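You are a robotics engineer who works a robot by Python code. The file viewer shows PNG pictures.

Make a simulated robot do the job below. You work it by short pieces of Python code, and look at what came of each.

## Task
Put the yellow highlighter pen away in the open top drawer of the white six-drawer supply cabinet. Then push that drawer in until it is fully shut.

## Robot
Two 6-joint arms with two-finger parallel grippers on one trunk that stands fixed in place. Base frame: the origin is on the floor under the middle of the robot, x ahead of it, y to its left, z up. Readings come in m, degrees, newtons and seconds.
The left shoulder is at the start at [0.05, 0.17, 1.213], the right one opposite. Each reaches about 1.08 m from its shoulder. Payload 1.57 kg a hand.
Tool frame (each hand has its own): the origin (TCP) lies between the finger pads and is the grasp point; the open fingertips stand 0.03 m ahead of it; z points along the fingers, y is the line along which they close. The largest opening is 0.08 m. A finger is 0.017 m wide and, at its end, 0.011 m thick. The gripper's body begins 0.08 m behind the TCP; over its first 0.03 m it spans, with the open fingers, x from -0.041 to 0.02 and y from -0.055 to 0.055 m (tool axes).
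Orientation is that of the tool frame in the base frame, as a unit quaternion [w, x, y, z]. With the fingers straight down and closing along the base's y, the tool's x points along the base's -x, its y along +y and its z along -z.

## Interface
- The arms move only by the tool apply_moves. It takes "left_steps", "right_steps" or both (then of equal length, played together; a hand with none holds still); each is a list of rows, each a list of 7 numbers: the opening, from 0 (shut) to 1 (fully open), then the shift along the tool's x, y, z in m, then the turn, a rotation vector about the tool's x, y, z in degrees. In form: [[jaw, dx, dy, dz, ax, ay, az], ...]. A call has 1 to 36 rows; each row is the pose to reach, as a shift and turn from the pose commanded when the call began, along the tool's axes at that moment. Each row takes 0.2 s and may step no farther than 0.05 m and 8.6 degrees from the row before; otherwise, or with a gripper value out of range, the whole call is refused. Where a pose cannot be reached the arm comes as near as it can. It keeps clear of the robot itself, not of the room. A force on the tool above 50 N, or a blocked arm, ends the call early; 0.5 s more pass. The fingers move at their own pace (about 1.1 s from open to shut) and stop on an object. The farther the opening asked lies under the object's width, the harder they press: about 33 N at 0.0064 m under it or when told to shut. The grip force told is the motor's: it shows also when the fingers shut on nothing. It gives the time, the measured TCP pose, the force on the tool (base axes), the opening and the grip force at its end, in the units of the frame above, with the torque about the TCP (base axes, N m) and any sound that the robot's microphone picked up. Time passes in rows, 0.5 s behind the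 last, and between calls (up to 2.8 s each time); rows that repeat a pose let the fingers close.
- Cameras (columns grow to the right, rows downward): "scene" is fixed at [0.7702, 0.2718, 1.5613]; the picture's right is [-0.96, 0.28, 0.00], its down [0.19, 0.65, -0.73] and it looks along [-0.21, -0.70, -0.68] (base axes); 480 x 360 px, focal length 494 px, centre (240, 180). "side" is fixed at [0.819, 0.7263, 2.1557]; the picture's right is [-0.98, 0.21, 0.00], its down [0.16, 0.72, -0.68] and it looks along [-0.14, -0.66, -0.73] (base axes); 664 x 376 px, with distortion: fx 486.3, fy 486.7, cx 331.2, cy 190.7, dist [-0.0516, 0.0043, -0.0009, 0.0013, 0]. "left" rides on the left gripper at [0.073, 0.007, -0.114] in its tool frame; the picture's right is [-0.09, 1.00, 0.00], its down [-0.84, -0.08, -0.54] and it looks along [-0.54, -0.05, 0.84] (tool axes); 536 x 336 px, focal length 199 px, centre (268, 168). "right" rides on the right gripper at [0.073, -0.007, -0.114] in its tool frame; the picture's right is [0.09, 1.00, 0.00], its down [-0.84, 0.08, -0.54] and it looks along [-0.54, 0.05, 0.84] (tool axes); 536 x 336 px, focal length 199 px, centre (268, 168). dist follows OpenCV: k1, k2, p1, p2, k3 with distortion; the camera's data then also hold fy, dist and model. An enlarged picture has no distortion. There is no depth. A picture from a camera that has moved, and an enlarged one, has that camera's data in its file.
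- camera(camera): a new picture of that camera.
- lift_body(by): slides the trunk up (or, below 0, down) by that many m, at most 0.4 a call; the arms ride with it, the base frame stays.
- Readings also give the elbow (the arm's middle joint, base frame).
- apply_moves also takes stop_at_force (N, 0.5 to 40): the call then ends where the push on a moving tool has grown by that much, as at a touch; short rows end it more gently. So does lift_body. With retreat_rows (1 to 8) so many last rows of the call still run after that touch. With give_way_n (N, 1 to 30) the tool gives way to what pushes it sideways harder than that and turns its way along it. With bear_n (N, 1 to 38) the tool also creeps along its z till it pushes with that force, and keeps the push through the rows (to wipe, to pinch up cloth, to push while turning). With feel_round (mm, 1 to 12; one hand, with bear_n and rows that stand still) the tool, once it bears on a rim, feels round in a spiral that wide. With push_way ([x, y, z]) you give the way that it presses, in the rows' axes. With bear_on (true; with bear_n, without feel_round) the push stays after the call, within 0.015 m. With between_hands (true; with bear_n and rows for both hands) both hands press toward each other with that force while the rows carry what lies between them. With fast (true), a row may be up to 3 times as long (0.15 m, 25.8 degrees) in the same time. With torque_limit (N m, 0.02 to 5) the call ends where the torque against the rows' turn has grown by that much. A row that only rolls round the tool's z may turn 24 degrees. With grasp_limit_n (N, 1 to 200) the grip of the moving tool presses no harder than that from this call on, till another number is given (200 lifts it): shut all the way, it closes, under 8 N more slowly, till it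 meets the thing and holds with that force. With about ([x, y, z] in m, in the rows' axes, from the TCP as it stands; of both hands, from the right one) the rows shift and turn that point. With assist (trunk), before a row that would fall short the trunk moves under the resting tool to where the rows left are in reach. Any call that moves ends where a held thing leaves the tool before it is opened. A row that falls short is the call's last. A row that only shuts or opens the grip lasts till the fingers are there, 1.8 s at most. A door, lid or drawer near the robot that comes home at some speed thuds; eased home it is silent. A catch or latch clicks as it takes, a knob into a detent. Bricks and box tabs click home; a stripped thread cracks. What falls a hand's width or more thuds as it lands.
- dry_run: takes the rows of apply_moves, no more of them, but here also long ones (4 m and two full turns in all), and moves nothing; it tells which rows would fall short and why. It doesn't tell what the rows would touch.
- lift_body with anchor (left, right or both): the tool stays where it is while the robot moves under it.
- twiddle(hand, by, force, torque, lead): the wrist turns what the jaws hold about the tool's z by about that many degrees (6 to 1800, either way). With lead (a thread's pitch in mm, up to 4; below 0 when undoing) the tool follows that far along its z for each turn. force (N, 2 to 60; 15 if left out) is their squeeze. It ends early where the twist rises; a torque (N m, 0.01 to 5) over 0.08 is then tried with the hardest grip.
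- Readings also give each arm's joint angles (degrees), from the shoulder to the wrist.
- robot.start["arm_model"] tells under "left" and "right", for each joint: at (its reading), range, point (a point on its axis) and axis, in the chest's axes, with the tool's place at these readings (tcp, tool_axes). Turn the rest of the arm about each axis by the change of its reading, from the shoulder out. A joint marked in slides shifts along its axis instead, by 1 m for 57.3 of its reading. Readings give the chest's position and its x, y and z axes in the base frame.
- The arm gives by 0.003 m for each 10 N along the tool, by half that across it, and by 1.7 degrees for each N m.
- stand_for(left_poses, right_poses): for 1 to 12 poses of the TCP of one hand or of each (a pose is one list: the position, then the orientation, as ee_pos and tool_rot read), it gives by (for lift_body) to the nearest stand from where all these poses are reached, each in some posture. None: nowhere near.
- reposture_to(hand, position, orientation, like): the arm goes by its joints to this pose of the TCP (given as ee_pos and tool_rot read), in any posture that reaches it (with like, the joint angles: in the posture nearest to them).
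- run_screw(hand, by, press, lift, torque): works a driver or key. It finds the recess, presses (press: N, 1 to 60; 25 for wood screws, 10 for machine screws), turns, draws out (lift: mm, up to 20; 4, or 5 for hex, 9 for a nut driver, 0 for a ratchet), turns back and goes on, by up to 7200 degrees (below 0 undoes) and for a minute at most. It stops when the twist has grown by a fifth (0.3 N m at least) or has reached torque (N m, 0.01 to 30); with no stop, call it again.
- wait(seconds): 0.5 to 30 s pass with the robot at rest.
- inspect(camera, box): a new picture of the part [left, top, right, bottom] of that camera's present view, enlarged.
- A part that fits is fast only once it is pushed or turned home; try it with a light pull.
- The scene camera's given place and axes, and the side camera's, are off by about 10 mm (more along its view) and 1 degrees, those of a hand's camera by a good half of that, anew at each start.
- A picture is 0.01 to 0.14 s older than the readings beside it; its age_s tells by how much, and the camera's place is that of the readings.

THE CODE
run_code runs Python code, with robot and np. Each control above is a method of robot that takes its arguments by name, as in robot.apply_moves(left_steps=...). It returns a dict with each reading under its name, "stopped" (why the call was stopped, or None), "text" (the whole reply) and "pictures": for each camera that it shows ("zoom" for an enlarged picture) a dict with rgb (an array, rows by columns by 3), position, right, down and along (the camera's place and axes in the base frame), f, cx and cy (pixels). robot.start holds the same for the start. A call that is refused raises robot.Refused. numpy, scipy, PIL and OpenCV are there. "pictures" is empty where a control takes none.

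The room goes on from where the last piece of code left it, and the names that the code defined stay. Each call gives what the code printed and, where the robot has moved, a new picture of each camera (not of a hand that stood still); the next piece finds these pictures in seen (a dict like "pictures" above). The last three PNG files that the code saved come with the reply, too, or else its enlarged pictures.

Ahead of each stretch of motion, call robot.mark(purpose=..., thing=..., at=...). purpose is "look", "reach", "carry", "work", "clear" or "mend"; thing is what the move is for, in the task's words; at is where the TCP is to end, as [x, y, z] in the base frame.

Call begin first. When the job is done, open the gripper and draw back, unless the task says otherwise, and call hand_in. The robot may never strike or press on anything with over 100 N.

Request:
begin()

```text
The code runs in /workdir/runs/start0.
time: 0.0
left_ee_pos: [0.7938, 0.1706, 0.9912]
left_tool_rot: [0.0, 0.0, 1.0, 0.0]
left_contact_force: [0.7, -0.6, -0.8]
left_ft_torque: [-0.02, 0.01, -0.02]
left_finger_gap: 0.0801
left_grip_force: 0.0
left_joint angles: [0.0, 0.0, 8.9, 10.7, 0.0, -90.0, 0.0]
left_elbow: [0.6918, 0.1702, 1.213]
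right_ee_pos: [0.4341, -0.5585, 0.9916]
right_tool_rot: [0.001, 0.0, 1.0, -0.001]
right_contact_force: [-0.3, 0.3, 0.8]
right_ft_torque: [0.0, 0.03, 0.01]
right_finger_gap: 0.08
right_grip_force: 0.0
right_joint angles: [45.4, 0.0, 4.2, 4.2, 0.0, -89.9, -45.5]
right_elbow: [0.3645, -0.4873, 1.2138]
trunk travel left (down, up): [-0.718, 0.252]
chest position: [0.0004, -0.0003, 1.2125]
chest axes: [[1.0, 0.0002, -0.0005], [-0.0002, 1.0, 0.0005], [0.0005, -0.0005, 1.0]]
at 0 s; pictures: scene, right, left, side
```

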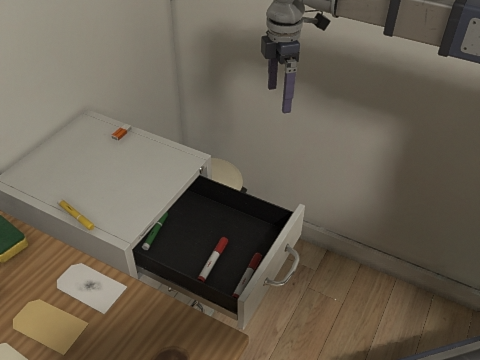

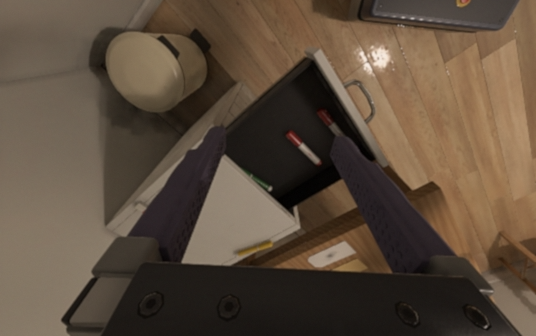

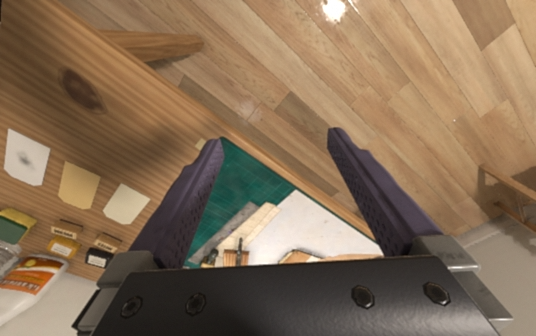

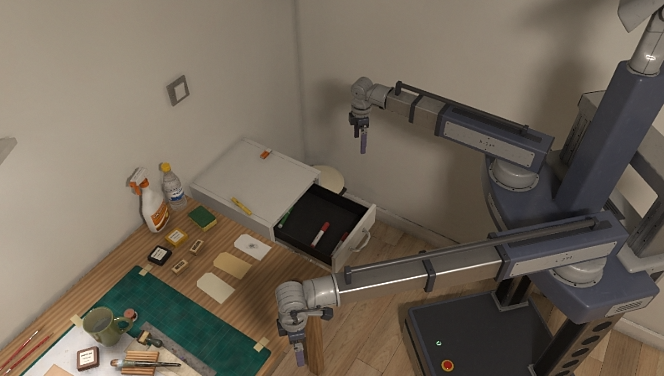

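```python
import json
from PIL import Image
print(robot.start.keys())
for k,v in robot.start['pictures'].items():
    print(k,{a:(b if a!='rgb' else b.shape) for a,b in v.items()})
print(robot.start['arm_model'])
Z={}
Z['s1']=robot.inspect(camera='scene',box=[30,170,130,245])['pictures']['zoom']
Z['d1']=robot.inspect(camera='side',box=[180,130,390,290])['pictures']['zoom']
Z['r1']=robot.inspect(camera='right',box=[200,130,340,270])['pictures']['zoom']
for k,v in Z.items():
    print(k,{a:(b if a!='rgb' else b.shape) for a,b in v.items()})
```

```text
dict_keys(['stopped', 'text', 'time', 'left_ee_pos', 'left_tool_rot', 'left_contact_force', 'left_ft_torque', 'left_finger_gap', 'left_grip_force', 'left_joint angles', 'left_elbow', 'right_ee_pos', 'right_tool_rot', 'right_contact_force', 'right_ft_torque', 'right_finger_gap', 'right_grip_force', 'right_joint angles', 'right_elbow', 'trunk travel left (down, up)', 'chest position', 'chest axes', 'pictures', 'arm_model'])
scene {'position': array([0.7702, 0.2718, 1.5613]), 'right': array([-0.9599,  0.2804,  0.    ]), 'down': array([ 0.1909,  0.6535, -0.7325]), 'along': array([-0.2054, -0.7031, -0.6808]), 'f': 494.5, 'cx': 240.0, 'cy': 180.0, 'age_s': 0.105, 'rgb': (360, 480, 3)}
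right {'position': array([ 0.3609, -0.5649,  1.1053]), 'right': array([-9.370e-02,  9.956e-01,  5.000e-04]), 'down': array([0.8362, 0.0784, 0.5427]), 'along': array([ 0.5403,  0.0513, -0.8399]), 'f': 199.3, 'cx': 268.0, 'cy': 168.0, 'age_s': 0.089, 'rgb': (336, 536, 3)}
left {'position': array([0.7202, 0.176 , 1.1071]), 'right': array([ 9.120e-02,  9.959e-01, -8.000e-04]), 'down': array([ 0.8376, -0.0764,  0.5409]), 'along': array([ 0.5387, -0.05  , -0.8411]), 'f': 199.3, 'cx': 268.0, 'cy': 168.0, 'age_s': 0.1, 'rgb': (336, 536, 3)}
side {'position': array([0.819 , 0.7263, 2.1557]), 'right': array([-0.9771,  0.2126,  0.    ]), 'down': array([ 0.1558,  0.7161, -0.6803]), 'along': array([-0.1447, -0.6648, -0.7329]), 'f': 486.3, 'cx': 331.2, 'cy': 190.7, 'fy': 486.7, 'dist': array([-0.0516,  0.0043, -0.0009,  0.0013,  0.    ]), 'model': 'radial', 'age_s': 0.111, 'rgb': (376, 664, 3)}
{'left': {'at': [0.0, 0.0, 8.88, 10.75, 0.0, -90.0, 0.0], 'range': [[-107.0, 107.0], [0.0, 0.0], [0.0, 14.0], [0.0, 14.0], [-164.0, 164.0], [-115.0, 115.0], [-172.0, 172.0]], 'point': [[0.0495, 0.1706, -0.1094], [0.0494, 0.1707, 0.0006], [0.4844, 0.1707, 0.0008], [0.692, 0.1707, 0.0009], [0.692, 0.1707, 0.0009], [0.792, 0.1707, 0.001], [0.792, 0.1706, -0.064]], 'axis': [[-0.0005, 0.0005, 1.0], [0.0, 0.0, 0.0], [1.0, 0.0, 0.0005], [1.0, 0.0, 0.0005], [-1.0, 0.0, -0.0005], [0.0, -1.0, 0.0005], [-0.0004, 0.0005, 1.0]], 'slides': [False, False, True, True, False, False, False], 'tcp': [0.7921, 0.1705, -0.219], 'tool_axes': [[-1.0, 0.0, -0.0004], [0.0, 1.0, -0.0005], [0.0004, -0.0005, -1.0]]}, 'right': {'at': [45.43, 0.0, 4.16, 4.16, 0.04, -89.93, -45.47], 'range': [[-107.0, 107.0], [0.0, 0.0], [0.0, 14.0], [0.0, 14.0], [-164.0, 164.0], [-115.0, 115.0], [-172.0, 172.0]], 'point': [[0.0495, -0.1694,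 -0.1092], [0.0494, -0.1693, 0.0008], [0.2969, -0.4206, 0.001], [0.3619, -0.4865, 0.0011], [0.3619, -0.4865, 0.0011], [0.432, -0.5578, 0.0012], [0.4322, -0.5578, -0.0638]], 'axis': [[0.0005, -0.0005, -1.0], [0.0, 0.0, 0.0], [0.7018, -0.7124, 0.0007], [0.7018, -0.7124, 0.0007], [0.7018, -0.7124, 0.0007], [-0.7124, -0.7017, -0.0007], [0.0018, -0.0009, -1.0]], 'slides': [False, False, True, True, False, False, False], 'tcp': [0.4325, -0.558, -0.2188], 'tool_axes': [[-1.0, -0.0006, -0.0018], [-0.0006, 1.0, -0.0009], [0.0018, -0.0009, -1.0]]}}
s1 {'position': array([0.7702, 0.2718, 1.5613]), 'right': array([-0.9599,  0.2804,  0.    ]), 'down': array([ 0.1909,  0.6535, -0.7325]), 'along': array([-0.2054, -0.7031, -0.6808]), 'f': 2373.8, 'cx': 1008.0, 'cy': 48.0, 'age_s': 0.105, 'rgb': (360, 480, 3)}
d1 {'position': array([0.819 , 0.7263, 2.1557]), 'right': array([-0.9771,  0.2126,  0.    ]), 'down': array([ 0.1558,  0.7161, -0.6803]), 'along': array([-0.1447, -0.6648, -0.7329]), 'f': 1137.0, 'cx': 441.3, 'cy': 142.5, 'age_s': 0.111, 'rgb': (377, 664, 3)}
r1 {'position': array([ 0.3609, -0.5649,  1.1053]), 'right': array([-9.370e-02,  9.956e-01,  5.000e-04]), 'down': array([0.8362, 0.0784, 0.5427]), 'along': array([ 0.5403,  0.0513, -0.8399]), 'f': 478.4, 'cx': 263.2, 'cy': 91.2, 'age_s': 0.089, 'rgb': (336, 536, 3)}
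at 0 s; pictures: 002_zoom.png, 003_zoom.png, 004_zoom.png
```

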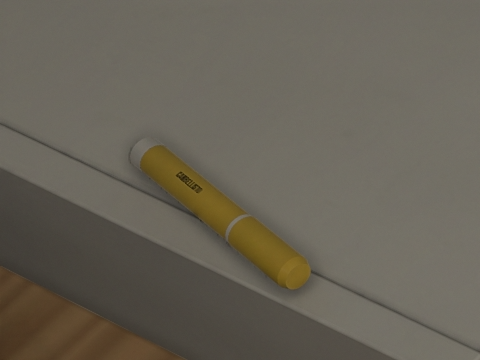

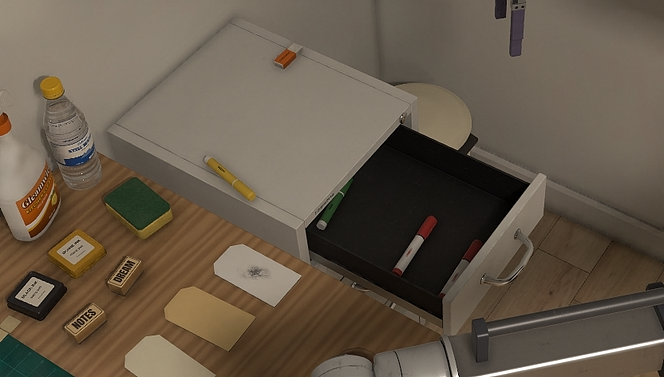

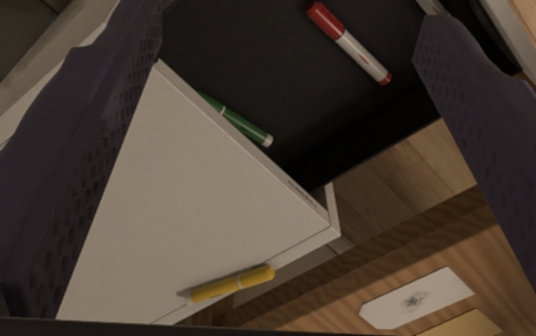

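```python
Z['s2']=robot.inspect(camera='scene',box=[110,140,330,340])['pictures']['zoom']
Z['s3']=robot.inspect(camera='scene',box=[120,190,200,280])['pictures']['zoom']
Z['r2']=robot.inspect(camera='right',box=[220,40,400,220])['pictures']['zoom']
for k,v in Z.items():
    print(k,{a:(b if a!='rgb' else b.shape) for a,b in v.items() if a in('f','cx','cy','rgb')})
```

```text
s1 {'f': 2373.8, 'cx': 1008.0, 'cy': 48.0, 'rgb': (360, 480, 3)}
d1 {'f': 1137.0, 'cx': 441.3, 'cy': 142.5, 'rgb': (377, 664, 3)}
r1 {'f': 478.4, 'cx': 263.2, 'cy': 91.2, 'rgb': (336, 536, 3)}
s2 {'f': 890.2, 'cx': 276.0, 'cy': 72.0, 'rgb': (360, 480, 3)}
s3 {'f': 1978.2, 'cx': 560.0, 'cy': -40.0, 'rgb': (360, 480, 3)}
r2 {'f': 372.1, 'cx': 189.6, 'cy': 238.9, 'rgb': (336, 536, 3)}
at 0 s; pictures: 005_zoom.png, 006_zoom.png, 007_zoom.png
```

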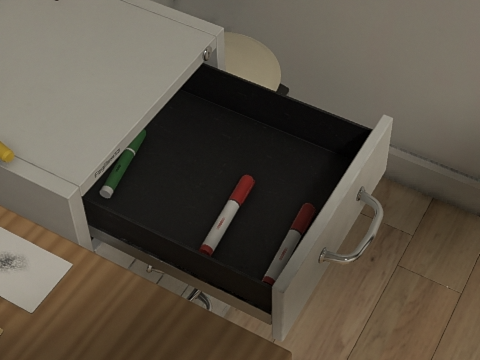

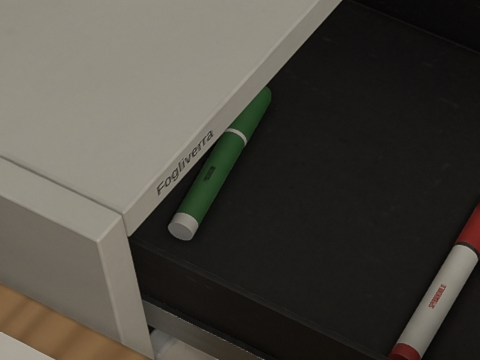

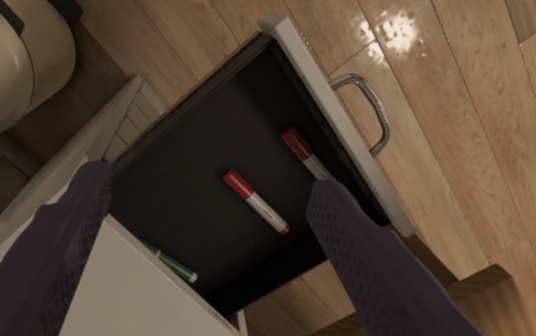

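```python
def ray(c,uv):
    d=c['along']+c['right']*(uv[0]-c['cx'])/c['f']+c['down']*(uv[1]-c['cy'])/c.get('fy',c['f'])
    return np.array(c['position']),d/np.linalg.norm(d)
def tri(obs):
    A=np.zeros((3,3));b=np.zeros(3);R=[]
    for c,uv in obs:
        p,d=ray(Z[c] if isinstance(c,str) else c,uv);M=np.eye(3)-np.outer(d,d);A+=M;b+=M@p;R.append((p,M))
    x=np.linalg.solve(A,b)
    return x.round(4),[round(float(np.linalg.norm(M@(x-p))),4) for p,M in R]
def onz(c,uv,z):
    p,d=ray(Z[c] if isinstance(c,str) else c,uv);return (p+d*(z-p[2])/d[2]).round(4)
def proj(c,x):
    c=Z[c] if isinstance(c,str) else c
    v=np.array(x)-c['position'];return np.array([c['cx']+c['f']*(v@c['right'])/(v@c['along']),c['cy']+c['f']*(v@c['down'])/(v@c['along'])]).round(1)
P={'penA':[('s1',(138,153)),('d1',(207,160)),('r1',(182,297))],
'penB':[('s1',(298,277)),('d1',(252,197)),('r1',(273,271))],
'cabC':[('s3',(99,241)),('d1',(297,229)),('r1',(340,233))],
'redcap':[('s2',(247,180)),('d1',(432,220)),('r2',(229,176))],
'redend':[('s2',(205,251)),('d1',(397,272)),('r2',(286,230))],
'greenend':[('s3',(181,231)),('d1',(321,225)),('r2',(195,278))],
'frontFar':[('s2',(393,118)),('d1',(546,176)),('r2',(287,14))],
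'frontNear':[('s2',(283,291)),('d1',(451,301)),('r2',(413,231))],
'handle1':[('s2',(362,195)),('d1',(518,234)),('r2',(331,85))],
'handle2':[('s2',(324,255)),('d1',(484,279)),('r2',(371,153))],
}
for k,o in P.items(): print(k,tri(o),tri([o[0],o[2]])[0],tri([o[1],o[2]])[0])
```

```text
penA (array([ 0.9395, -0.62  ,  0.7287]), [0.0142, 0.0086, 0.0059]) [ 0.9457 -0.6236  0.7275] [ 0.933  -0.6168  0.7257]
penB (array([ 0.8701, -0.5104,  0.7358]), [0.0131, 0.004, 0.0098]) [ 0.8734 -0.5113  0.7346] [ 0.8645 -0.5075  0.7329]
cabC (array([ 0.8073, -0.4371,  0.7245]), [0.014, 0.0045, 0.0102]) [ 0.8108 -0.4376  0.7231] [ 0.8008 -0.4343  0.7225]
redcap (array([ 0.5738, -0.4947,  0.6178]), [0.0141, 0.004, 0.0101]) [ 0.5758 -0.4955  0.6175] [ 0.5676 -0.4911  0.6171]
redend (array([ 0.6545, -0.3948,  0.62  ]), [0.015, 0.0039, 0.0116]) [ 0.6569 -0.395   0.6185] [ 0.6473 -0.3917  0.6199]
greenend (array([ 0.7641, -0.5242,  0.6164]), [0.0144, 0.0042, 0.011]) [ 0.7674 -0.525   0.6142] [ 0.7573 -0.5208  0.6153]
frontFar (array([ 0.3752, -0.4785,  0.7035]), [0.012, 0.0008, 0.0116]) [ 0.3753 -0.4788  0.7043] [ 0.3699 -0.4757  0.704 ]
frontNear (array([ 0.5919, -0.2621,  0.7019]), [0.0136, 0.0035, 0.0107]) [ 0.594  -0.2616  0.7006] [ 0.5852 -0.26    0.7029]
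handle1 (array([ 0.4415, -0.4026,  0.6545]), [0.0143, 0.0008, 0.0146]) [ 0.4415 -0.4023  0.6537] [ 0.4349 -0.3997  0.6562]
handle2 (array([ 0.5178, -0.3274,  0.6512]), [0.0154, 0.0009, 0.0163]) [ 0.5175 -0.3271  0.6509] [ 0.5108 -0.324   0.6516]
at 0 s; pictures: none, as the robot has not moved
```

```python
from scipy.spatial.transform import Rotation as Rot
S=robot.start['pictures']
Z['d2']=robot.inspect(camera='side',box=[180,200,480,376])['pictures']['zoom']
Z['r3']=robot.inspect(camera='right',box=[280,150,480,280])['pictures']['zoom']
Z['l1']=robot.inspect(camera='left',box=[0,0,400,270])['pictures']['zoom']
print(tri([(S['scene'],(248,335)),(S['right'],(440,187))]))
print(tri([(S['scene'],(90,286)),(S['right'],(330,256)),(S['left'],(27,158))]))
r=robot.dry_run(right_steps=[[1,-0.46,0,0.25,0,0,0]]);print(r['text'])
r=robot.dry_run(right_steps=[[1,-0.46,0,0.0,0,0,0]]);print(r['text'])
r=robot.dry_run(right_steps=[[1,-0.2,0,0.03,0,0,0]]);print(r['text'])
r=robot.stand_for(right_poses=[[0.905,-0.565,0.735,0,0,1,0]]);print(r['text'])
```

```text
(array([ 0.615 , -0.1595,  0.7533]), [0.0139, 0.0139])
(array([ 0.8825, -0.3383,  0.7557]), [0.0133, 0.0079, 0.006])
right hand would fall short: row 1 (row 1: the arm can't take that pose from this posture; short by 0.521 m and 0.0 degrees; no clear posture reaches the last pose from here; with assist the robot looks for a place from which the rows are in reach)
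right hand would fall short: row 1 (row 1: joint 2, 3 at its end (1 is at the shoulder); short by 0.059 m and 0.0 degrees; no clear posture reaches the last pose from here; with assist the robot looks for a place from which the rows are in reach)
right hand would fall short: row 1 (row 1: the arm can't take that pose from this posture; short by 0.192 m and 0.0 degrees; no clear posture reaches the last pose from here; with assist the robot looks for a place from which the rows are in reach)
by: None
at 0 s; pictures: scene, side, 008_zoom.png, 009_zoom.png, 010_zoom.png
```

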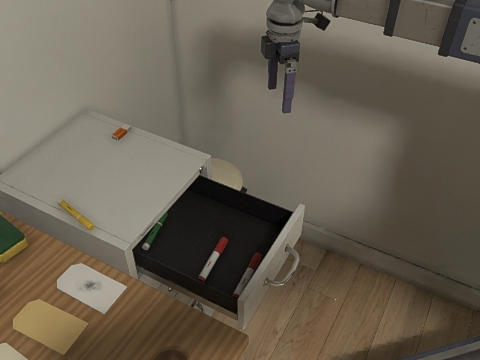

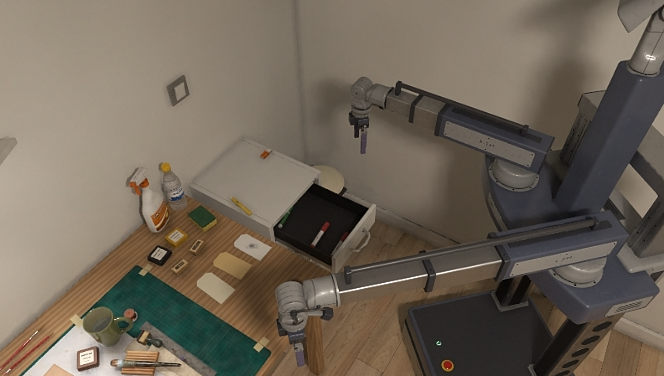

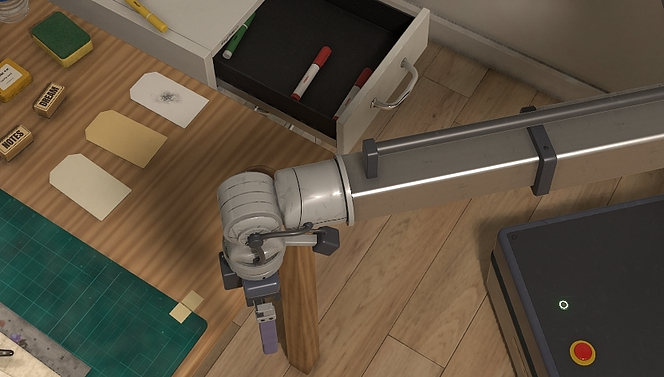

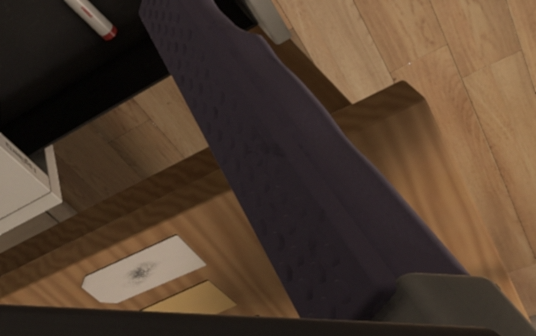

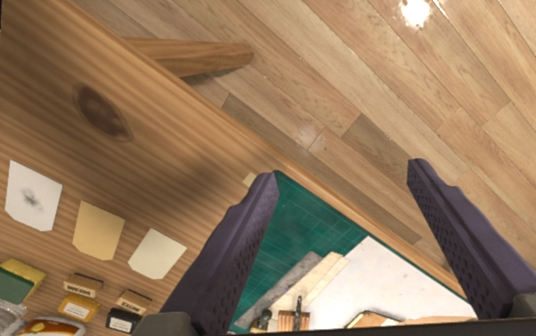

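```python
def uv_(p): return np.array([(p[0]-p[1])/2**.5,(p[0]+p[1])/2**.5,p[2]]).round(4)
def xy_(u,v,z): return np.array([(u+v)/2**.5,(v-u)/2**.5,z])
for px in [(80,2),(182,80),(300,168),(460,282)]:
    print(onz('l1',px,0.755),uv_(onz('l1',px,0.755)))
Z['s4']=robot.inspect(camera='scene',box=[230,0,370,120])['pictures']['zoom']
Z['r4']=robot.inspect(camera='right',box=[190,100,370,200])['pictures']['zoom']
Z['d3']=robot.inspect(camera='side',box=[250,265,370,375])['pictures']['zoom']
def q2R(q): return Rot.from_quat([q[1],q[2],q[3],q[0]]).as_matrix()
p0=np.array(robot.start['right_ee_pos']);R0=q2R(robot.start['right_tool_rot'])
for x in(-.0085,.0085):
  for y in (-.051,-.04,.04,.051):
    print(x,y,proj('r4',p0+R0@[x,y,.03]),proj('s4',p0+R0@[x,y,.03]))
for dz in (0.002,0.005,0.01,0.03):
    print(robot.dry_run(right_steps=[[1,0,0,dz,0,0,0]])['text'])
```

```text
[ 0.651  -0.0977  0.755 ] [0.5294 0.3912 0.755 ]
[ 0.7349 -0.0181  0.755 ] [0.5325 0.5069 0.755 ]
[0.8668 0.111  0.755 ] [0.5344 0.6914 0.755 ]
[1.1491 0.4007 0.755 ] [0.5292 1.0959 0.755 ]
-0.0085 -0.051 [ 41.6 173.9] [151.1 270. ]
-0.0085 -0.04 [ 82.2 177.2] [156.  277.9]
-0.0085 0.04 [368.5 200.2] [193.5 339. ]
-0.0085 0.051 [406.8 203.3] [199. 348.]
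0.0085 -0.051 [ 36.4 116. ] [172.9 266.5]
0.0085 -0.04 [ 79.4 119.6] [177.9 274.4]
0.0085 0.04 [382.4 145.6] [216.4 335.1]
0.0085 0.051 [422.8 149.1] [222.1 344. ]
every row is in reach
right hand would fall short: row 1 (row 1: the arm can't take that pose from this posture; short by 0.005 m and 0.0 degrees; no clear posture reaches the last pose from here; with assist the robot looks for a place from which the rows are in reach)
right hand would fall short: row 1 (row 1: the arm can't take that pose from this posture; short by 0.01 m and 0.0 degrees; no clear posture reaches the last pose from here; with assist the robot looks for a place from which the rows are in reach)
right hand would fall short: row 1 (row 1: the arm can't take that pose from this posture; short by 0.03 m and 0.0 degrees; no clear posture reaches the last pose from here; with assist the robot looks for a place from which the rows are in reach)
at 0 s; pictures: scene, side, 016_zoom.png, 017_zoom.png, 018_zoom.png
```

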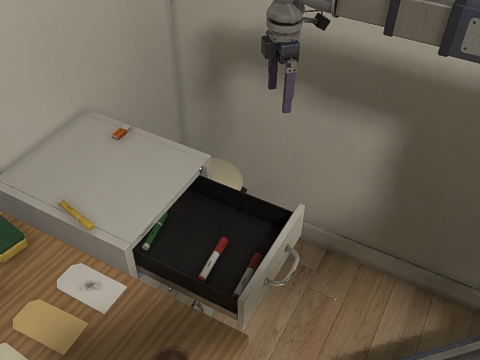

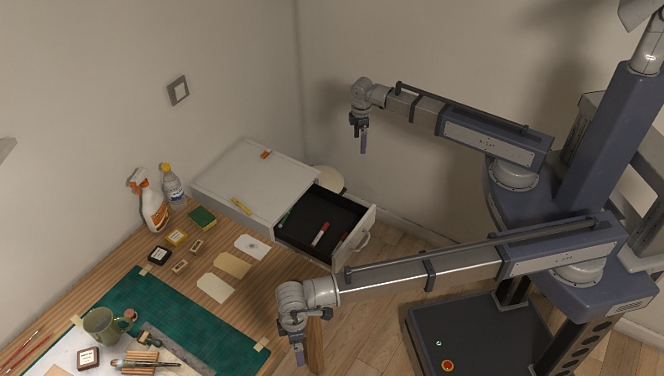

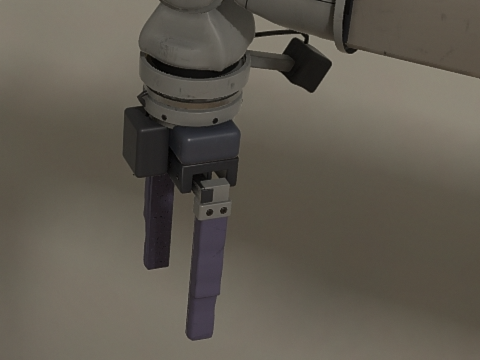

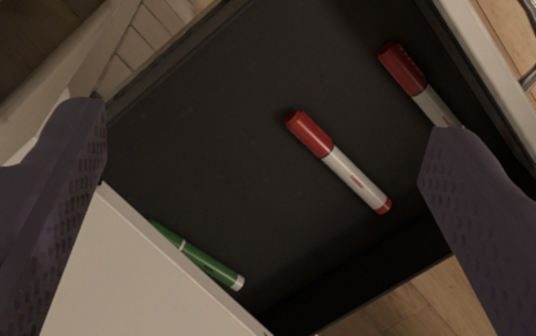

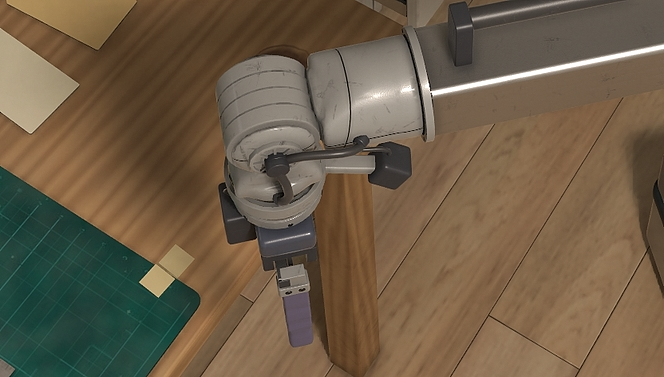

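```python
from scipy.optimize import least_squares
pl=np.array(robot.start['left_ee_pos']);Rl=q2R(robot.start['left_tool_rot'])
Z['s0']=S['scene'];Z['r0']=S['right'];Z['l0']=S['left']
P['tabC']=[('s0',(248,335)),('r3',(424,98))]
P['tag']=[('s0',(90,286)),('r3',(141,271)),('l1',(30,198)),('d1',(256,272))]
K=[('r4',(104,100),p0+R0@[.0085,-.04,.03]),('r4',(107,160),p0+R0@[-.0085,-.04,.03]),
('r4',(434,127),p0+R0@[.0085,.04,.03]),('r4',(418,182),p0+R0@[-.0085,.04,.03]),
('s4',(157,268),p0+R0@[0,-.04,.03]),('s4',(199,339),p0+R0@[0,.051,.03]),
('d3',(302,346),pl+Rl@[0,.051,.03]),('d1',(515,56),p0+R0@[0,.051,.03])]
idx={'s':0,'d':1,'r':2,'l':3}
def corr(k,th):
    c=dict(Z[k]);t=th[6*idx[k[0]]:6*idx[k[0]]+6]
    M=np.array([c['right'],c['down'],c['along']]).T
    c['position']=c['position']+M@t[:3]
    M=M@Rot.from_rotvec(t[3:]).as_matrix()
    c['right'],c['down'],c['along']=M.T
    return c
def pj(c,x):
    v=np.array(x)-c['position'];return np.array([c['cx']+c['f']*(v@c['right'])/(v@c['along']),c['cy']+c['f']*(v@c['down'])/(v@c['along'])])
def BA():
    names=list(P)
    x0=np.r_[np.zeros(24),np.concatenate([tri(P[n])[0] for n in names])]
    sg=np.r_[[.01,.01,.015,.017,.017,.017]*2,[.006,.006,.009,.01,.01,.01]*2]
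    def f(x):
        C={k:corr(k,x) for k in Z};r=[x[:24]/sg]
        for i,n in enumerate(names):
            for k,uv in P[n]: r.append((pj(C[k],x[24+3*i:27+3*i])-uv)/max(1.5,Z[k]['f']/700))
        for k,uv,X in K: r.append((pj(C[k],X)-uv)/(0.002*Z[k]['f']/np.linalg.norm(X-Z[k]['position'])))
        return np.concatenate(r)
    s=least_squares(f,x0,loss='soft_l1',x_scale=0.01)
    print('cost',s.cost);print(s.x[:24].reshape(4,6).round(4))
    X={n:s.x[24+3*i:27+3*i] for i,n in enumerate(names)}
    for n in names: print(n,X[n].round(4),uv_(X[n]),[(pj(corr(k,s.x),X[n])-uv).round(0).tolist() for k,uv in P[n]])
    print([(k,(pj(corr(k,s.x),Xk)-uv).round(0).tolist()) for k,uv,Xk in K])
    return s.x[:24],X
TH,X=BA()
```

```text
cost 8.876160891167324
[[ 0.0019  0.0002  0.0057 -0.0047  0.0073 -0.0082]
 [-0.0007  0.0033 -0.011   0.0011 -0.0008  0.0093]
 [-0.0092  0.0025  0.0129 -0.0043 -0.0019  0.0068]
 [ 0.0001 -0.0003  0.0003  0.0004  0.0004  0.0005]]
penA [ 0.9394 -0.6272  0.7211] [1.1077 0.2208 0.7211] [[0.0, -1.0], [-1.0, -1.0], [1.0, -1.0]]
penB [ 0.8696 -0.5171  0.7279] [0.9806 0.2492 0.7279] [[-0.0, 0.0], [1.0, 0.0], [-0.0, 0.0]]
cabC [ 0.8078 -0.4436  0.7165] [0.8849 0.2575 0.7165] [[0.0, 0.0], [-0.0, 0.0], [-0.0, 0.0]]
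redcap [ 0.5745 -0.4981  0.612 ] [0.7585 0.054  0.612 ] [[-0.0, 0.0], [-1.0, -1.0], [1.0, -1.0]]
redend [ 0.6557 -0.3991  0.6126] [0.7458 0.1815 0.6126] [[0.0, -0.0], [-1.0, -0.0], [0.0, -0.0]]
greenend [ 0.7643 -0.5288  0.6097] [0.9144 0.1665 0.6097] [[0.0, -0.0], [0.0, 1.0], [-0.0, 0.0]]
frontFar [ 0.3762 -0.4813  0.6956] [ 0.6063 -0.0744  0.6956] [[-1.0, 0.0], [-0.0, -0.0], [0.0, -1.0]]
frontNear [ 0.5939 -0.2661  0.6933] [0.6081 0.2318 0.6933] [[-1.0, -0.0], [-1.0, 0.0], [1.0, -1.0]]
handle1 [ 0.4421 -0.4049  0.6466] [0.599  0.0263 0.6466] [[1.0, -0.0], [1.0, 0.0], [-1.0, 1.0]]
handle2 [ 0.5192 -0.3299  0.6443] [0.6004 0.1339 0.6443] [[1.0, 1.0], [2.0, -0.0], [-1.0, 3.0]]
tabC [ 0.6172 -0.1635  0.7476] [0.552  0.3208 0.7476] [[-0.0, -0.0], [0.0, -0.0]]
tag [ 0.8804 -0.3452  0.75  ] [0.8666 0.3784 0.75  ] [[0.0, -0.0], [-0.0, 0.0], [0.0, -0.0], [0.0, 1.0]]
[('r4', [0.0, -2.0]), ('r4', [-1.0, 2.0]), ('r4', [0.0, -3.0]), ('r4', [-2.0, 3.0]), ('s4', [-1.0, 0.0]), ('s4', [0.0, -0.0]), ('d3', [-0.0, 0.0]), ('d1', [0.0, 0.0])]
at 0 s; pictures: none, as the robot has not moved
```

```python
L=0.22
def Rtool(yaw,lean):
    return Rot.from_euler('z',yaw,degrees=True).as_matrix()@Rot.from_euler('y',-lean,degrees=True).as_matrix()@np.diag([-1.,1,-1])
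state=dict(r=robot.start,yaw=0.,lean=0.,jaw=1.)
def pose():
    r=state['r'];return np.array(r['right_ee_pos']),q2R(r['right_tool_rot'])
def plan(tcp_xy,yaw,lean,jaw,n):
    p,_=pose();R=Rtool(state['yaw'],state['lean'])
    w0=p-L*R[:,2];R1=Rtool(yaw,lean)
    w1=np.r_[np.array(tcp_xy)[:2]-L*R1[:2,2],w0[2]]
    rows=[]
    for i in range(1,n+1):
        t=i/n;s=t*t*(3-2*t)
        Ri=Rtool(state['yaw']+s*(yaw-state['yaw']),state['lean']+s*(lean-state['lean']))
        pi=w0+s*(w1-w0)+L*Ri[:,2]
        rows.append([float(state['jaw']+s*(jaw-state['jaw']))]+(R.T@(pi-p)).tolist()+Rot.from_matrix(R.T@Ri).as_rotvec(degrees=True).tolist())
    print('wrist radius',np.linalg.norm(w1[:2]-[.05,-.17]).round(4),'end',pi.round(4))
    return rows,pi
def show(r):
    state['r']=r
    print({k:r[k] for k in r if k.startswith('right_') or k in('stopped','time','left_ee_pos','left_contact_force','chest position') or 'sound' in k})
d=X['penA']-X['penB'];d[2]=0;d/=np.linalg.norm(d);yaw=np.degrees(np.arctan2(d[1],d[0]))
g=(X['penA']+X['penB'])/2-0.008*d
tcp=g-0.026*Rtool(yaw,20)[:,2]
print(yaw,g,tcp,Rtool(yaw,20))
rows,end=plan(tcp,yaw,20,0.65,15)
print(robot.dry_run(right_steps=rows)['text'])
for ln in(19,18,17,16):
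    rr,_=plan(g-0.026*Rtool(yaw,ln)[:,2],yaw,ln,0.65,15);print(ln,robot.dry_run(right_steps=rr)['text'])
```

```text
-57.60945893567941 [ 0.90019683 -0.56540361  0.72454903] [ 0.89543322 -0.55789461  0.74898103] [[-0.50338149  0.84441637  0.18321588]
 [ 0.79349183  0.5356874  -0.28880741]
 [-0.34202014  0.         -0.93969262]]
wrist radius 0.868 end [ 0.8954 -0.5579  1.0049]
every row is in reach
wrist radius 0.8713 end [ 0.8957 -0.5583  1.0036]
19 every row is in reach
wrist radius 0.8746 end [ 0.8959 -0.5586  1.0024]
18 every row is in reach
wrist radius 0.878 end [ 0.8961 -0.559   1.0012]
17 right hand would fall short: row 15 (row 15: joint 2, 3 at its end (1 is at the shoulder); short by 0.005 m and 1.0 degrees; no clear posture reaches the last pose from here; with assist the robot looks for a place from which the rows are in reach)
wrist radius 0.8813 end [ 0.8964 -0.5594  1.0001]
16 right hand would fall short: row 15 (row 15: joint 2, 3 at its end (1 is at the shoulder); short by 0.007 m and 1.0 degrees; no clear posture reaches the last pose from here; with assist the robot looks for a place from which the rows are in reach)
at 0 s; pictures: scene, side
```

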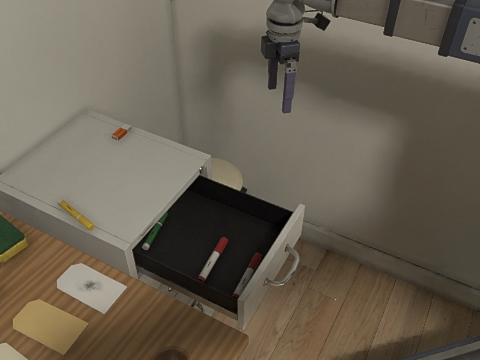

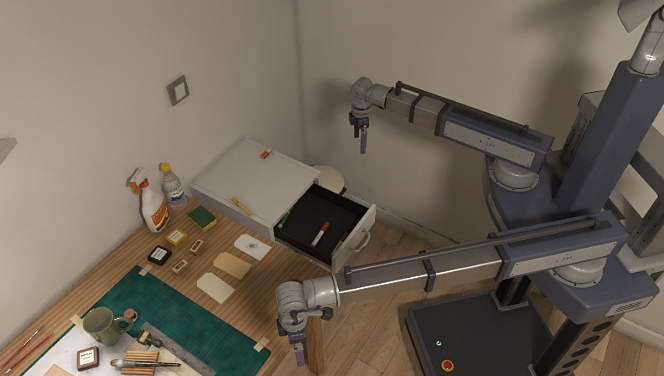

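```python
robot.mark(purpose='reach',thing='yellow highlighter pen',at=tcp.round(4).tolist())
r=robot.apply_moves(right_steps=rows);show(r);state.update(yaw=yaw,lean=20.,jaw=.65)
Z['r5']=robot.camera(camera='right')['pictures']['right']
for n in X: print(n,pj(corr('r5',TH),X[n]).round(1))
```

```text
{'stopped': None, 'time': 3.7, 'left_ee_pos': [0.794, 0.1686, 0.9916], 'left_contact_force': [0.1, 0.2, -0.1], 'right_ee_pos': [0.8952, -0.5576, 1.0038], 'right_tool_rot': [0.151, 0.476, 0.863, -0.082], 'right_contact_force': [0.2, -0.9, 0.4], 'right_ft_torque': [-0.02, 0.0, -0.01], 'right_finger_gap': 0.0519, 'right_grip_force': 0.1, 'right_joint angles': [22.0, 0.0, 13.4, 13.4, -11.8, -73.9, 37.5], 'right_elbow': [0.7608, -0.4571, 1.2122], 'chest position': [0.0015, -0.0004, 1.2123]}
penA [273.2  68.5]
penB [283.3 -32.3]
cabC [ 283.6 -183. ]
redcap [  31.5 -374.3]
redend [ 159.7 -496.1]
greenend [ 218.9 -102.3]
frontFar [-3869.  -5461.2]
frontNear [ 780.9 5304.1]
handle1 [-1542.4 -3623.2]
handle2 [-1494.8 -6302.1]
tabC [ 215.1 1089.2]
tag [ 466.4 -305.7]
at 4 s; pictures: scene, right, side
```

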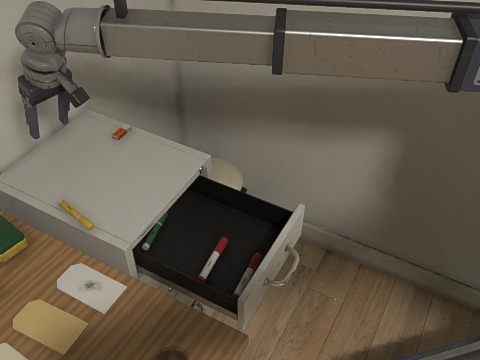

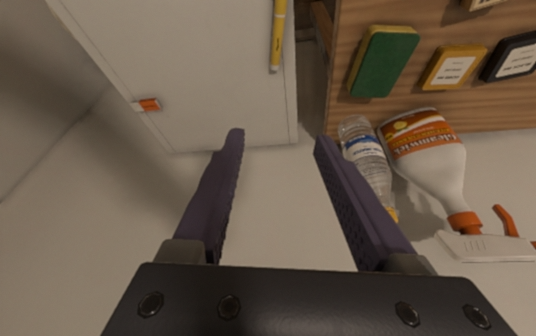

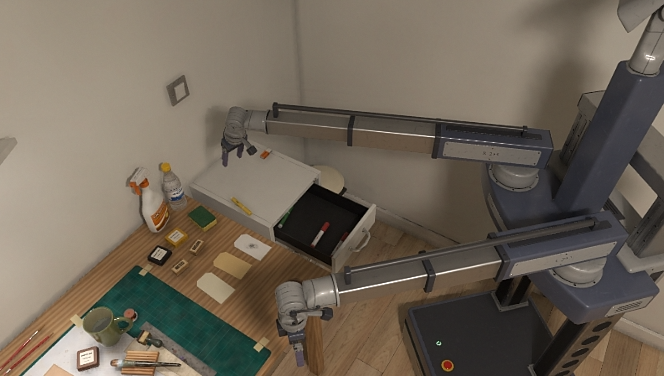

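```python
Z['r5z']=robot.inspect(camera='right',box=[210,0,340,80])['pictures']['zoom']
r=robot.lift_body(by=-0.205);show(r)
Z['r6']=robot.inspect(camera='right',box=[180,0,380,200])['pictures']['zoom']
Z['s6']=robot.inspect(camera='scene',box=[20,140,140,240])['pictures']['zoom']
p,R=pose()
for n in ('penA','penB'): print(n,pj(corr('r5z',TH),X[n]).round(1),pj(corr('r6',TH),X[n]).round(1))
print(pj(corr('s6',TH),p+R@[0,.026+.011,.03]),pj(corr('s6',TH),p+R@[0,-.026,.03]))
```

```text
{'stopped': None, 'time': 6.6, 'left_ee_pos': [0.7945, 0.1701, 0.7864], 'left_contact_force': [-1.0, 0.0, 0.2], 'right_ee_pos': [0.8935, -0.5566, 0.7991], 'right_tool_rot': [0.151, 0.476, 0.863, -0.082], 'right_contact_force': [0.3, -0.5, -0.1], 'right_ft_torque': [0.0, 0.03, 0.02], 'right_finger_gap': 0.0519, 'right_grip_force': 0.1, 'right_joint angles': [22.0, 0.0, 13.4, 13.4, -11.8, -73.9, 37.5], 'right_elbow': [0.7617, -0.4579, 1.0088], 'chest position': [0.0015, -0.0006, 1.0072]}
penA [260.6 282.2] [254.9 260. ]
penB [ 302.3 -133.4] [287.   49.1]
[162.76344564 255.20519582] [250.45816087 200.42444984]
at 7 s; pictures: scene, right, left, side, 033_zoom.png, 035_zoom.png, 036_zoom.png
```

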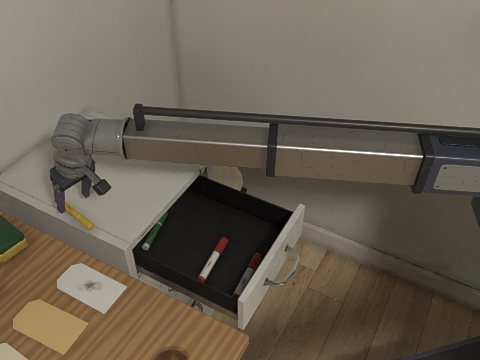

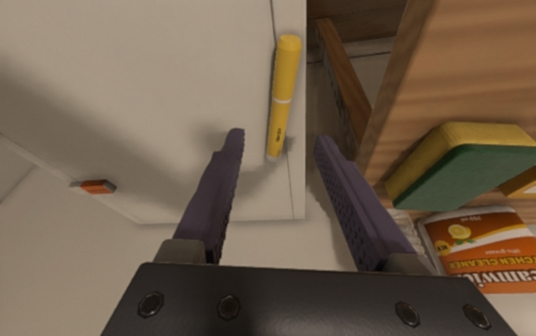

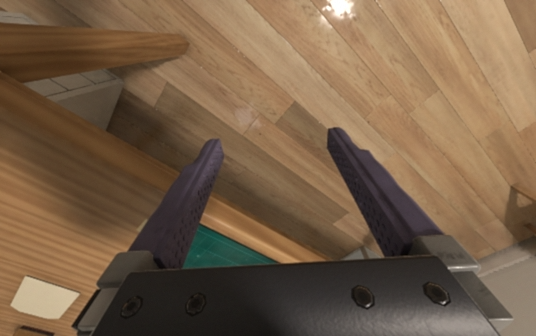

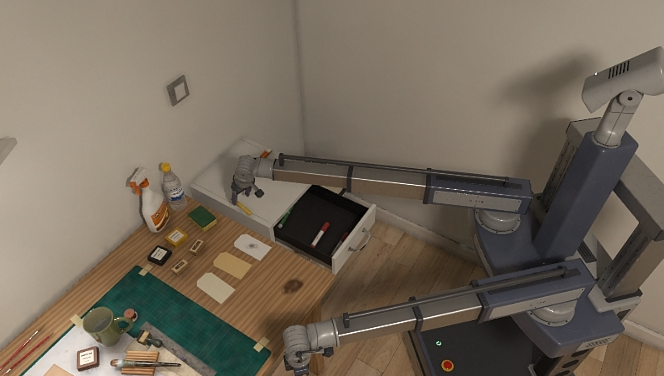

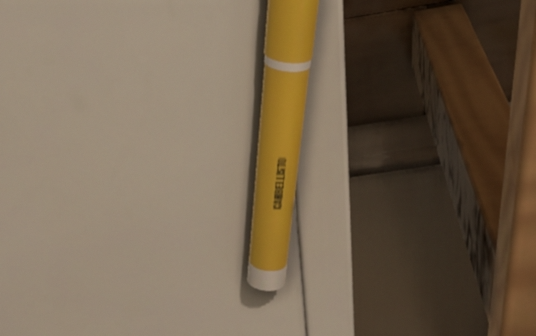

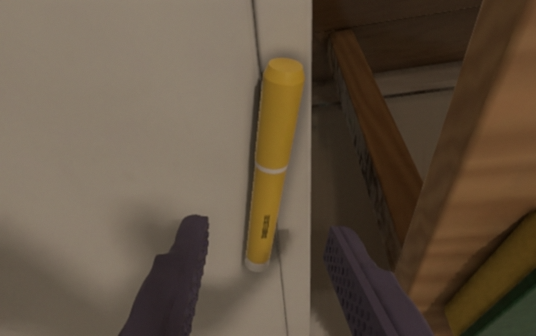

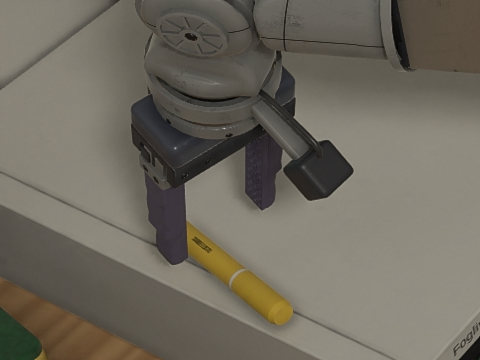

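```python
P['penA']=[('s1',(140,152)),('d1',(207,160)),('r1',(182,297)),('r5z',(266,280)),('r6',(257,264))]
P['penB']=[('s1',(298,277)),('d1',(252,197)),('r1',(273,271)),('r6',(284,66))]
P['ring']=[('s1',(237.5,228)),('r1',(239,281)),('r5z',(287.5,63)),('r6',(271.5,166.5))]
K+=[('s6',(169,262),p+R@[0,.037,.03]),('s6',(256,205),p+R@[0,-.026,.03]),
('r6',(209,217),p+R@[.0085,-.026,.03]),('r6',(331,227),p+R@[.0085,.026,.03])]
TH,X=BA()
for n in('penA','ring','penB'): print(n,(R.T@(X[n]-p)).round(4))
print(tri([(corr('r5z',TH),(287.5,63)),(corr('r6',TH),(271.5,166.5))]))
c=corr('r5z',TH);print('dia',47*((X['ring']-c['position'])@c['along'])/c['f'])
```

```text
cost 13.743640990385646
[[ 0.0031 -0.0012  0.0042 -0.0054  0.0049 -0.0023]
 [ 0.0058  0.0047 -0.0117  0.0022 -0.0049  0.0142]
 [-0.0083  0.0011  0.0123 -0.011  -0.0077  0.0059]
 [-0.0001  0.0009 -0.0003 -0.001  -0.0003 -0.0012]]
penA [ 0.9389 -0.6249  0.7266] [1.1058 0.222  0.7266] [[2.0, 2.0], [-0.0, -1.0], [4.0, -0.0], [-0.0, 1.0], [-0.0, -0.0]]
penB [ 0.8719 -0.5212  0.7293] [0.985  0.248  0.7293] [[-1.0, -2.0], [1.0, -1.0], [-2.0, -0.0], [0.0, -0.0]]
cabC [ 0.81   -0.4454  0.718 ] [0.8877 0.2578 0.718 ] [[1.0, 0.0], [-0.0, -0.0], [-0.0, 0.0]]
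redcap [ 0.5768 -0.4999  0.6118] [0.7614 0.0544 0.6118] [[-0.0, 0.0], [-1.0, -1.0], [1.0, -1.0]]
redend [ 0.6583 -0.4009  0.6126] [0.749  0.182  0.6126] [[0.0, -0.0], [-1.0, 0.0], [0.0, -0.0]]
greenend [ 0.7669 -0.531   0.6107] [0.9178 0.1668 0.6107] [[0.0, -0.0], [0.0, 1.0], [-0.0, 0.0]]
frontFar [ 0.3776 -0.4824  0.6946] [ 0.6081 -0.0741  0.6946] [[-1.0, 0.0], [-0.0, -0.0], [0.0, -1.0]]
frontNear [ 0.5961 -0.2675  0.6927] [0.6106 0.2323 0.6927] [[-1.0, -0.0], [-1.0, 0.0], [1.0, -1.0]]
handle1 [ 0.4441 -0.4063  0.6454] [0.6013 0.0268 0.6454] [[1.0, -0.0], [1.0, 0.0], [-1.0, 1.0]]
handle2 [ 0.5214 -0.3314  0.6433] [0.603  0.1344 0.6433] [[1.0, 0.0], [1.0, -0.0], [-1.0, 2.0]]
tabC [ 0.6192 -0.1648  0.7469] [0.5544 0.3214 0.7469] [[-0.0, -0.0], [0.0, -0.0]]
tag [ 0.8824 -0.3469  0.7516] [0.8692 0.3786 0.7516] [[1.0, 0.0], [-0.0, 0.0], [-0.0, 0.0], [0.0, 1.0]]
ring [ 0.897  -0.5592  0.7286] [1.0297 0.2389 0.7286] [[-0.0, 1.0], [-0.0, 0.0], [-0.0, -0.0], [-0.0, 0.0]]
[('r4', [1.0, 1.0]), ('r4', [-0.0, 4.0]), ('r4', [-0.0, -0.0]), ('r4', [-2.0, 5.0]), ('s4', [-1.0, 1.0]), ('s4', [1.0, 0.0]), ('d3', [1.0, 0.0]), ('d1', [0.0, 0.0]), ('s6', [-2.0, -2.0]), ('s6', [-2.0, -0.0]), ('r6', [-1.0, -4.0]), ('r6', [-1.0, -4.0])]
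penA [-0.0526  0.0018  0.096 ]
ring [0.0201 0.0015 0.0678]
penB [0.0627 0.0005 0.0516]
(array([ 0.8972, -0.5593,  0.7278]), [0.0, 0.0])
dia 0.01653491575097408
at 7 s; pictures: none, as the robot has not moved
```

```python
robot.mark(purpose='reach',thing='yellow highlighter pen',at=[0.8935,-0.5566,0.7525])
r=robot.lift_body(by=-0.0466,stop_at_force=4);show(r)
Z['r7']=robot.inspect(camera='right',box=[200,60,360,220])['pictures']['zoom']
Z['s7']=robot.inspect(camera='scene',box=[30,170,130,245])['pictures']['zoom']
```

```text
{'stopped': None, 'time': 10.1, 'left_ee_pos': [0.7919, 0.1698, 0.7396], 'left_contact_force': [0.4, -0.8, 0.7], 'right_ee_pos': [0.8957, -0.5583, 0.7527], 'right_tool_rot': [0.15, 0.476, 0.862, -0.082], 'right_contact_force': [-0.2, -0.3, -0.8], 'right_ft_torque': [0.01, 0.03, 0.0], 'right_finger_gap': 0.0519, 'right_grip_force': 0.1, 'right_joint angles': [22.0, 0.0, 13.4, 13.4, -11.8, -74.0, 37.5], 'right_elbow': [0.7623, -0.4571, 0.9608], 'chest position': [0.0004, 0.0001, 0.9609]}
at 10 s; pictures: scene, right, left, side, 039_zoom.png, 040_zoom.png
```

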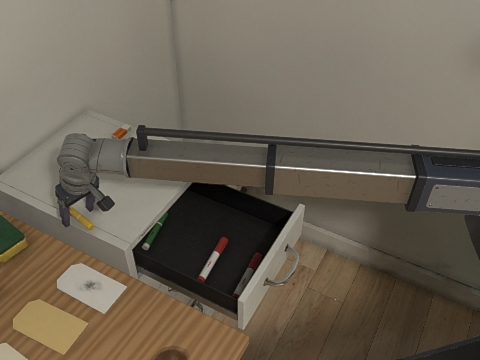

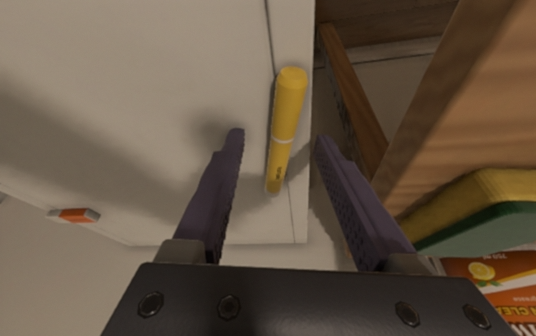

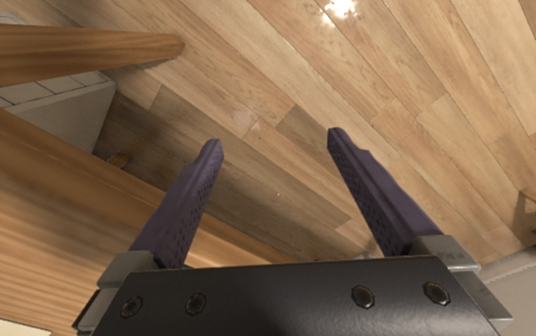

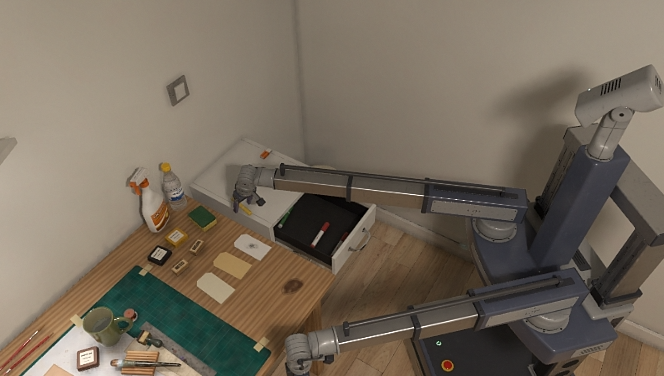

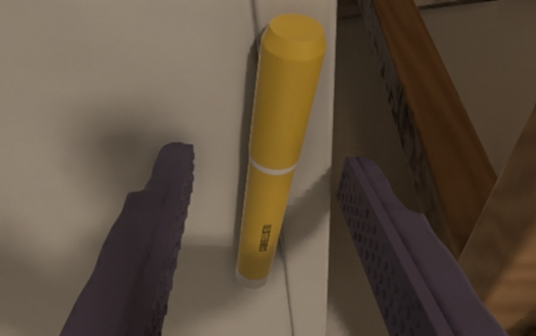

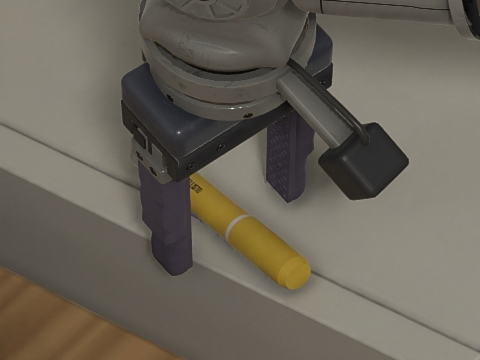

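```python
p,R=pose()
P['ring'].append(('r7',(273.5,162)));P['penB'].append(('r7',(295,28)));P['penA'].append(('r7',(252,276)))
TH,X=BA()
for n in('penA','ring','penB'): print(n,(R.T@(X[n]-p)).round(4))
print('low tip',p+R@[.0085,0,.03],'high tip',p+R@[-.0085,0,.03])
print(tri([(corr('r7',TH),(193,145)),(corr('s7',TH),(290,202))]))
print(tri([(corr('r7',TH),(273.5,162)),(corr('s7',TH),(237.5,228))]))
```

```text
cost 16.37936751075234
[[ 0.0028 -0.0013  0.0036 -0.0057  0.0054 -0.0034]
 [ 0.0045  0.0035 -0.0121  0.0014 -0.0041  0.0131]
 [-0.0085  0.0016  0.0122 -0.0087 -0.0069  0.0063]
 [-0.      0.0006  0.     -0.0007  0.     -0.0009]]
penA [ 0.939  -0.6248  0.7259] [1.1058 0.2221 0.7259] [[2.0, 1.0], [-0.0, -1.0], [4.0, 0.0], [-0.0, 1.0], [0.0, -1.0], [-0.0, 0.0]]
penB [ 0.8718 -0.5207  0.7277] [0.9846 0.2482 0.7277] [[-0.0, -0.0], [1.0, -0.0], [-2.0, -1.0], [1.0, -4.0], [-0.0, 1.0]]
cabC [ 0.8099 -0.4452  0.7173] [0.8875 0.2578 0.7173] [[1.0, 0.0], [-0.0, -0.0], [-0.0, 0.0]]
redcap [ 0.5764 -0.4997  0.6112] [0.7609 0.0542 0.6112] [[-0.0, 0.0], [-1.0, -1.0], [1.0, -1.0]]
redend [ 0.6579 -0.4006  0.6121] [0.7485 0.182  0.6121] [[0.0, -0.0], [-1.0, 0.0], [0.0, -0.0]]
greenend [ 0.7666 -0.5308  0.6098] [0.9174 0.1667 0.6098] [[0.0, -0.0], [0.0, 1.0], [-0.0, 0.0]]
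frontFar [ 0.3772 -0.4822  0.6944] [ 0.6077 -0.0742  0.6944] [[-1.0, 0.0], [-0.0, -0.0], [0.0, -0.0]]
frontNear [ 0.5957 -0.2671  0.6925] [0.6101 0.2324 0.6925] [[-1.0, -0.0], [-1.0, 0.0], [1.0, -1.0]]
handle1 [ 0.4437 -0.406   0.6453] [0.6008 0.0267 0.6453] [[1.0, -0.0], [1.0, 0.0], [-1.0, 1.0]]
handle2 [ 0.521  -0.331   0.6431] [0.6024 0.1344 0.6431] [[1.0, 0.0], [2.0, -0.0], [-1.0, 2.0]]
tabC [ 0.619  -0.1644  0.7467] [0.5539 0.3215 0.7467] [[-0.0, -0.0], [0.0, -0.0]]
tag [ 0.8823 -0.3467  0.7509] [0.869  0.3787 0.7509] [[1.0, -0.0], [-0.0, 0.0], [-0.0, 0.0], [0.0, 1.0]]
ring [ 0.8971 -0.559   0.7274] [1.0297 0.239  0.7274] [[-0.0, 2.0], [-0.0, 0.0], [-0.0, 0.0], [0.0, -1.0], [-0.0, 1.0]]
[('r4', [1.0, -0.0]), ('r4', [0.0, 3.0]), ('r4', [-0.0, -1.0]), ('r4', [-2.0, 4.0]), ('s4', [-1.0, 1.0]), ('s4', [1.0, 0.0]), ('d3', [1.0, 0.0]), ('d1', [0.0, 0.0]), ('s6', [-2.0, -3.0]), ('s6', [-2.0, -1.0]), ('r6', [-1.0, -4.0]), ('r6', [-1.0, -5.0])]
penA [-0.0657  0.0011  0.052 ]
ring [0.0072 0.0008 0.0243]
penB [ 0.0504 -0.0002  0.0085]
low tip [ 0.89686154 -0.56006087  0.72159051] high tip [ 0.90538316 -0.57360894  0.72732043]
(array([ 0.8715, -0.5682,  0.7289]), [0.0004, 0.0004])
(array([ 0.8965, -0.5583,  0.7286]), [0.0004, 0.0004])
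at 10 s; pictures: none, as the robot has not moved
```

```python
from PIL import ImageDraw
Z['s8']=robot.inspect(camera='scene',box=[50,190,110,235])['pictures']['zoom']
Z['r8']=robot.inspect(camera='right',box=[220,105,340,180])['pictures']['zoom']
Z['d8']=robot.inspect(camera='side',box=[220,185,280,220])['pictures']['zoom']
def overlay(k,pts,name,gain=1.8,s=2):
    im=Image.fromarray(np.clip(Z[k]['rgb']*gain,0,255).astype('uint8'));im=im.resize((im.width*s,im.height*s),Image.BICUBIC);D=ImageDraw.Draw(im)
    for x in pts:
        u,v=pj(corr(k,TH),x)*s;D.ellipse([u-2,v-2,u+2,v+2],fill=(255,0,0))
    im.save(name)
pts=[p+R@[x,y,.03] for x in(-.0085,.0085) for y in(-.037,-.026,.026,.037)]+[X['ring'],X['penB']]
for k in('s8','r8','d8'): overlay(k,pts,k+'.png')
```

```text
at 10 s; pictures: s8.png, r8.png, d8.png
```

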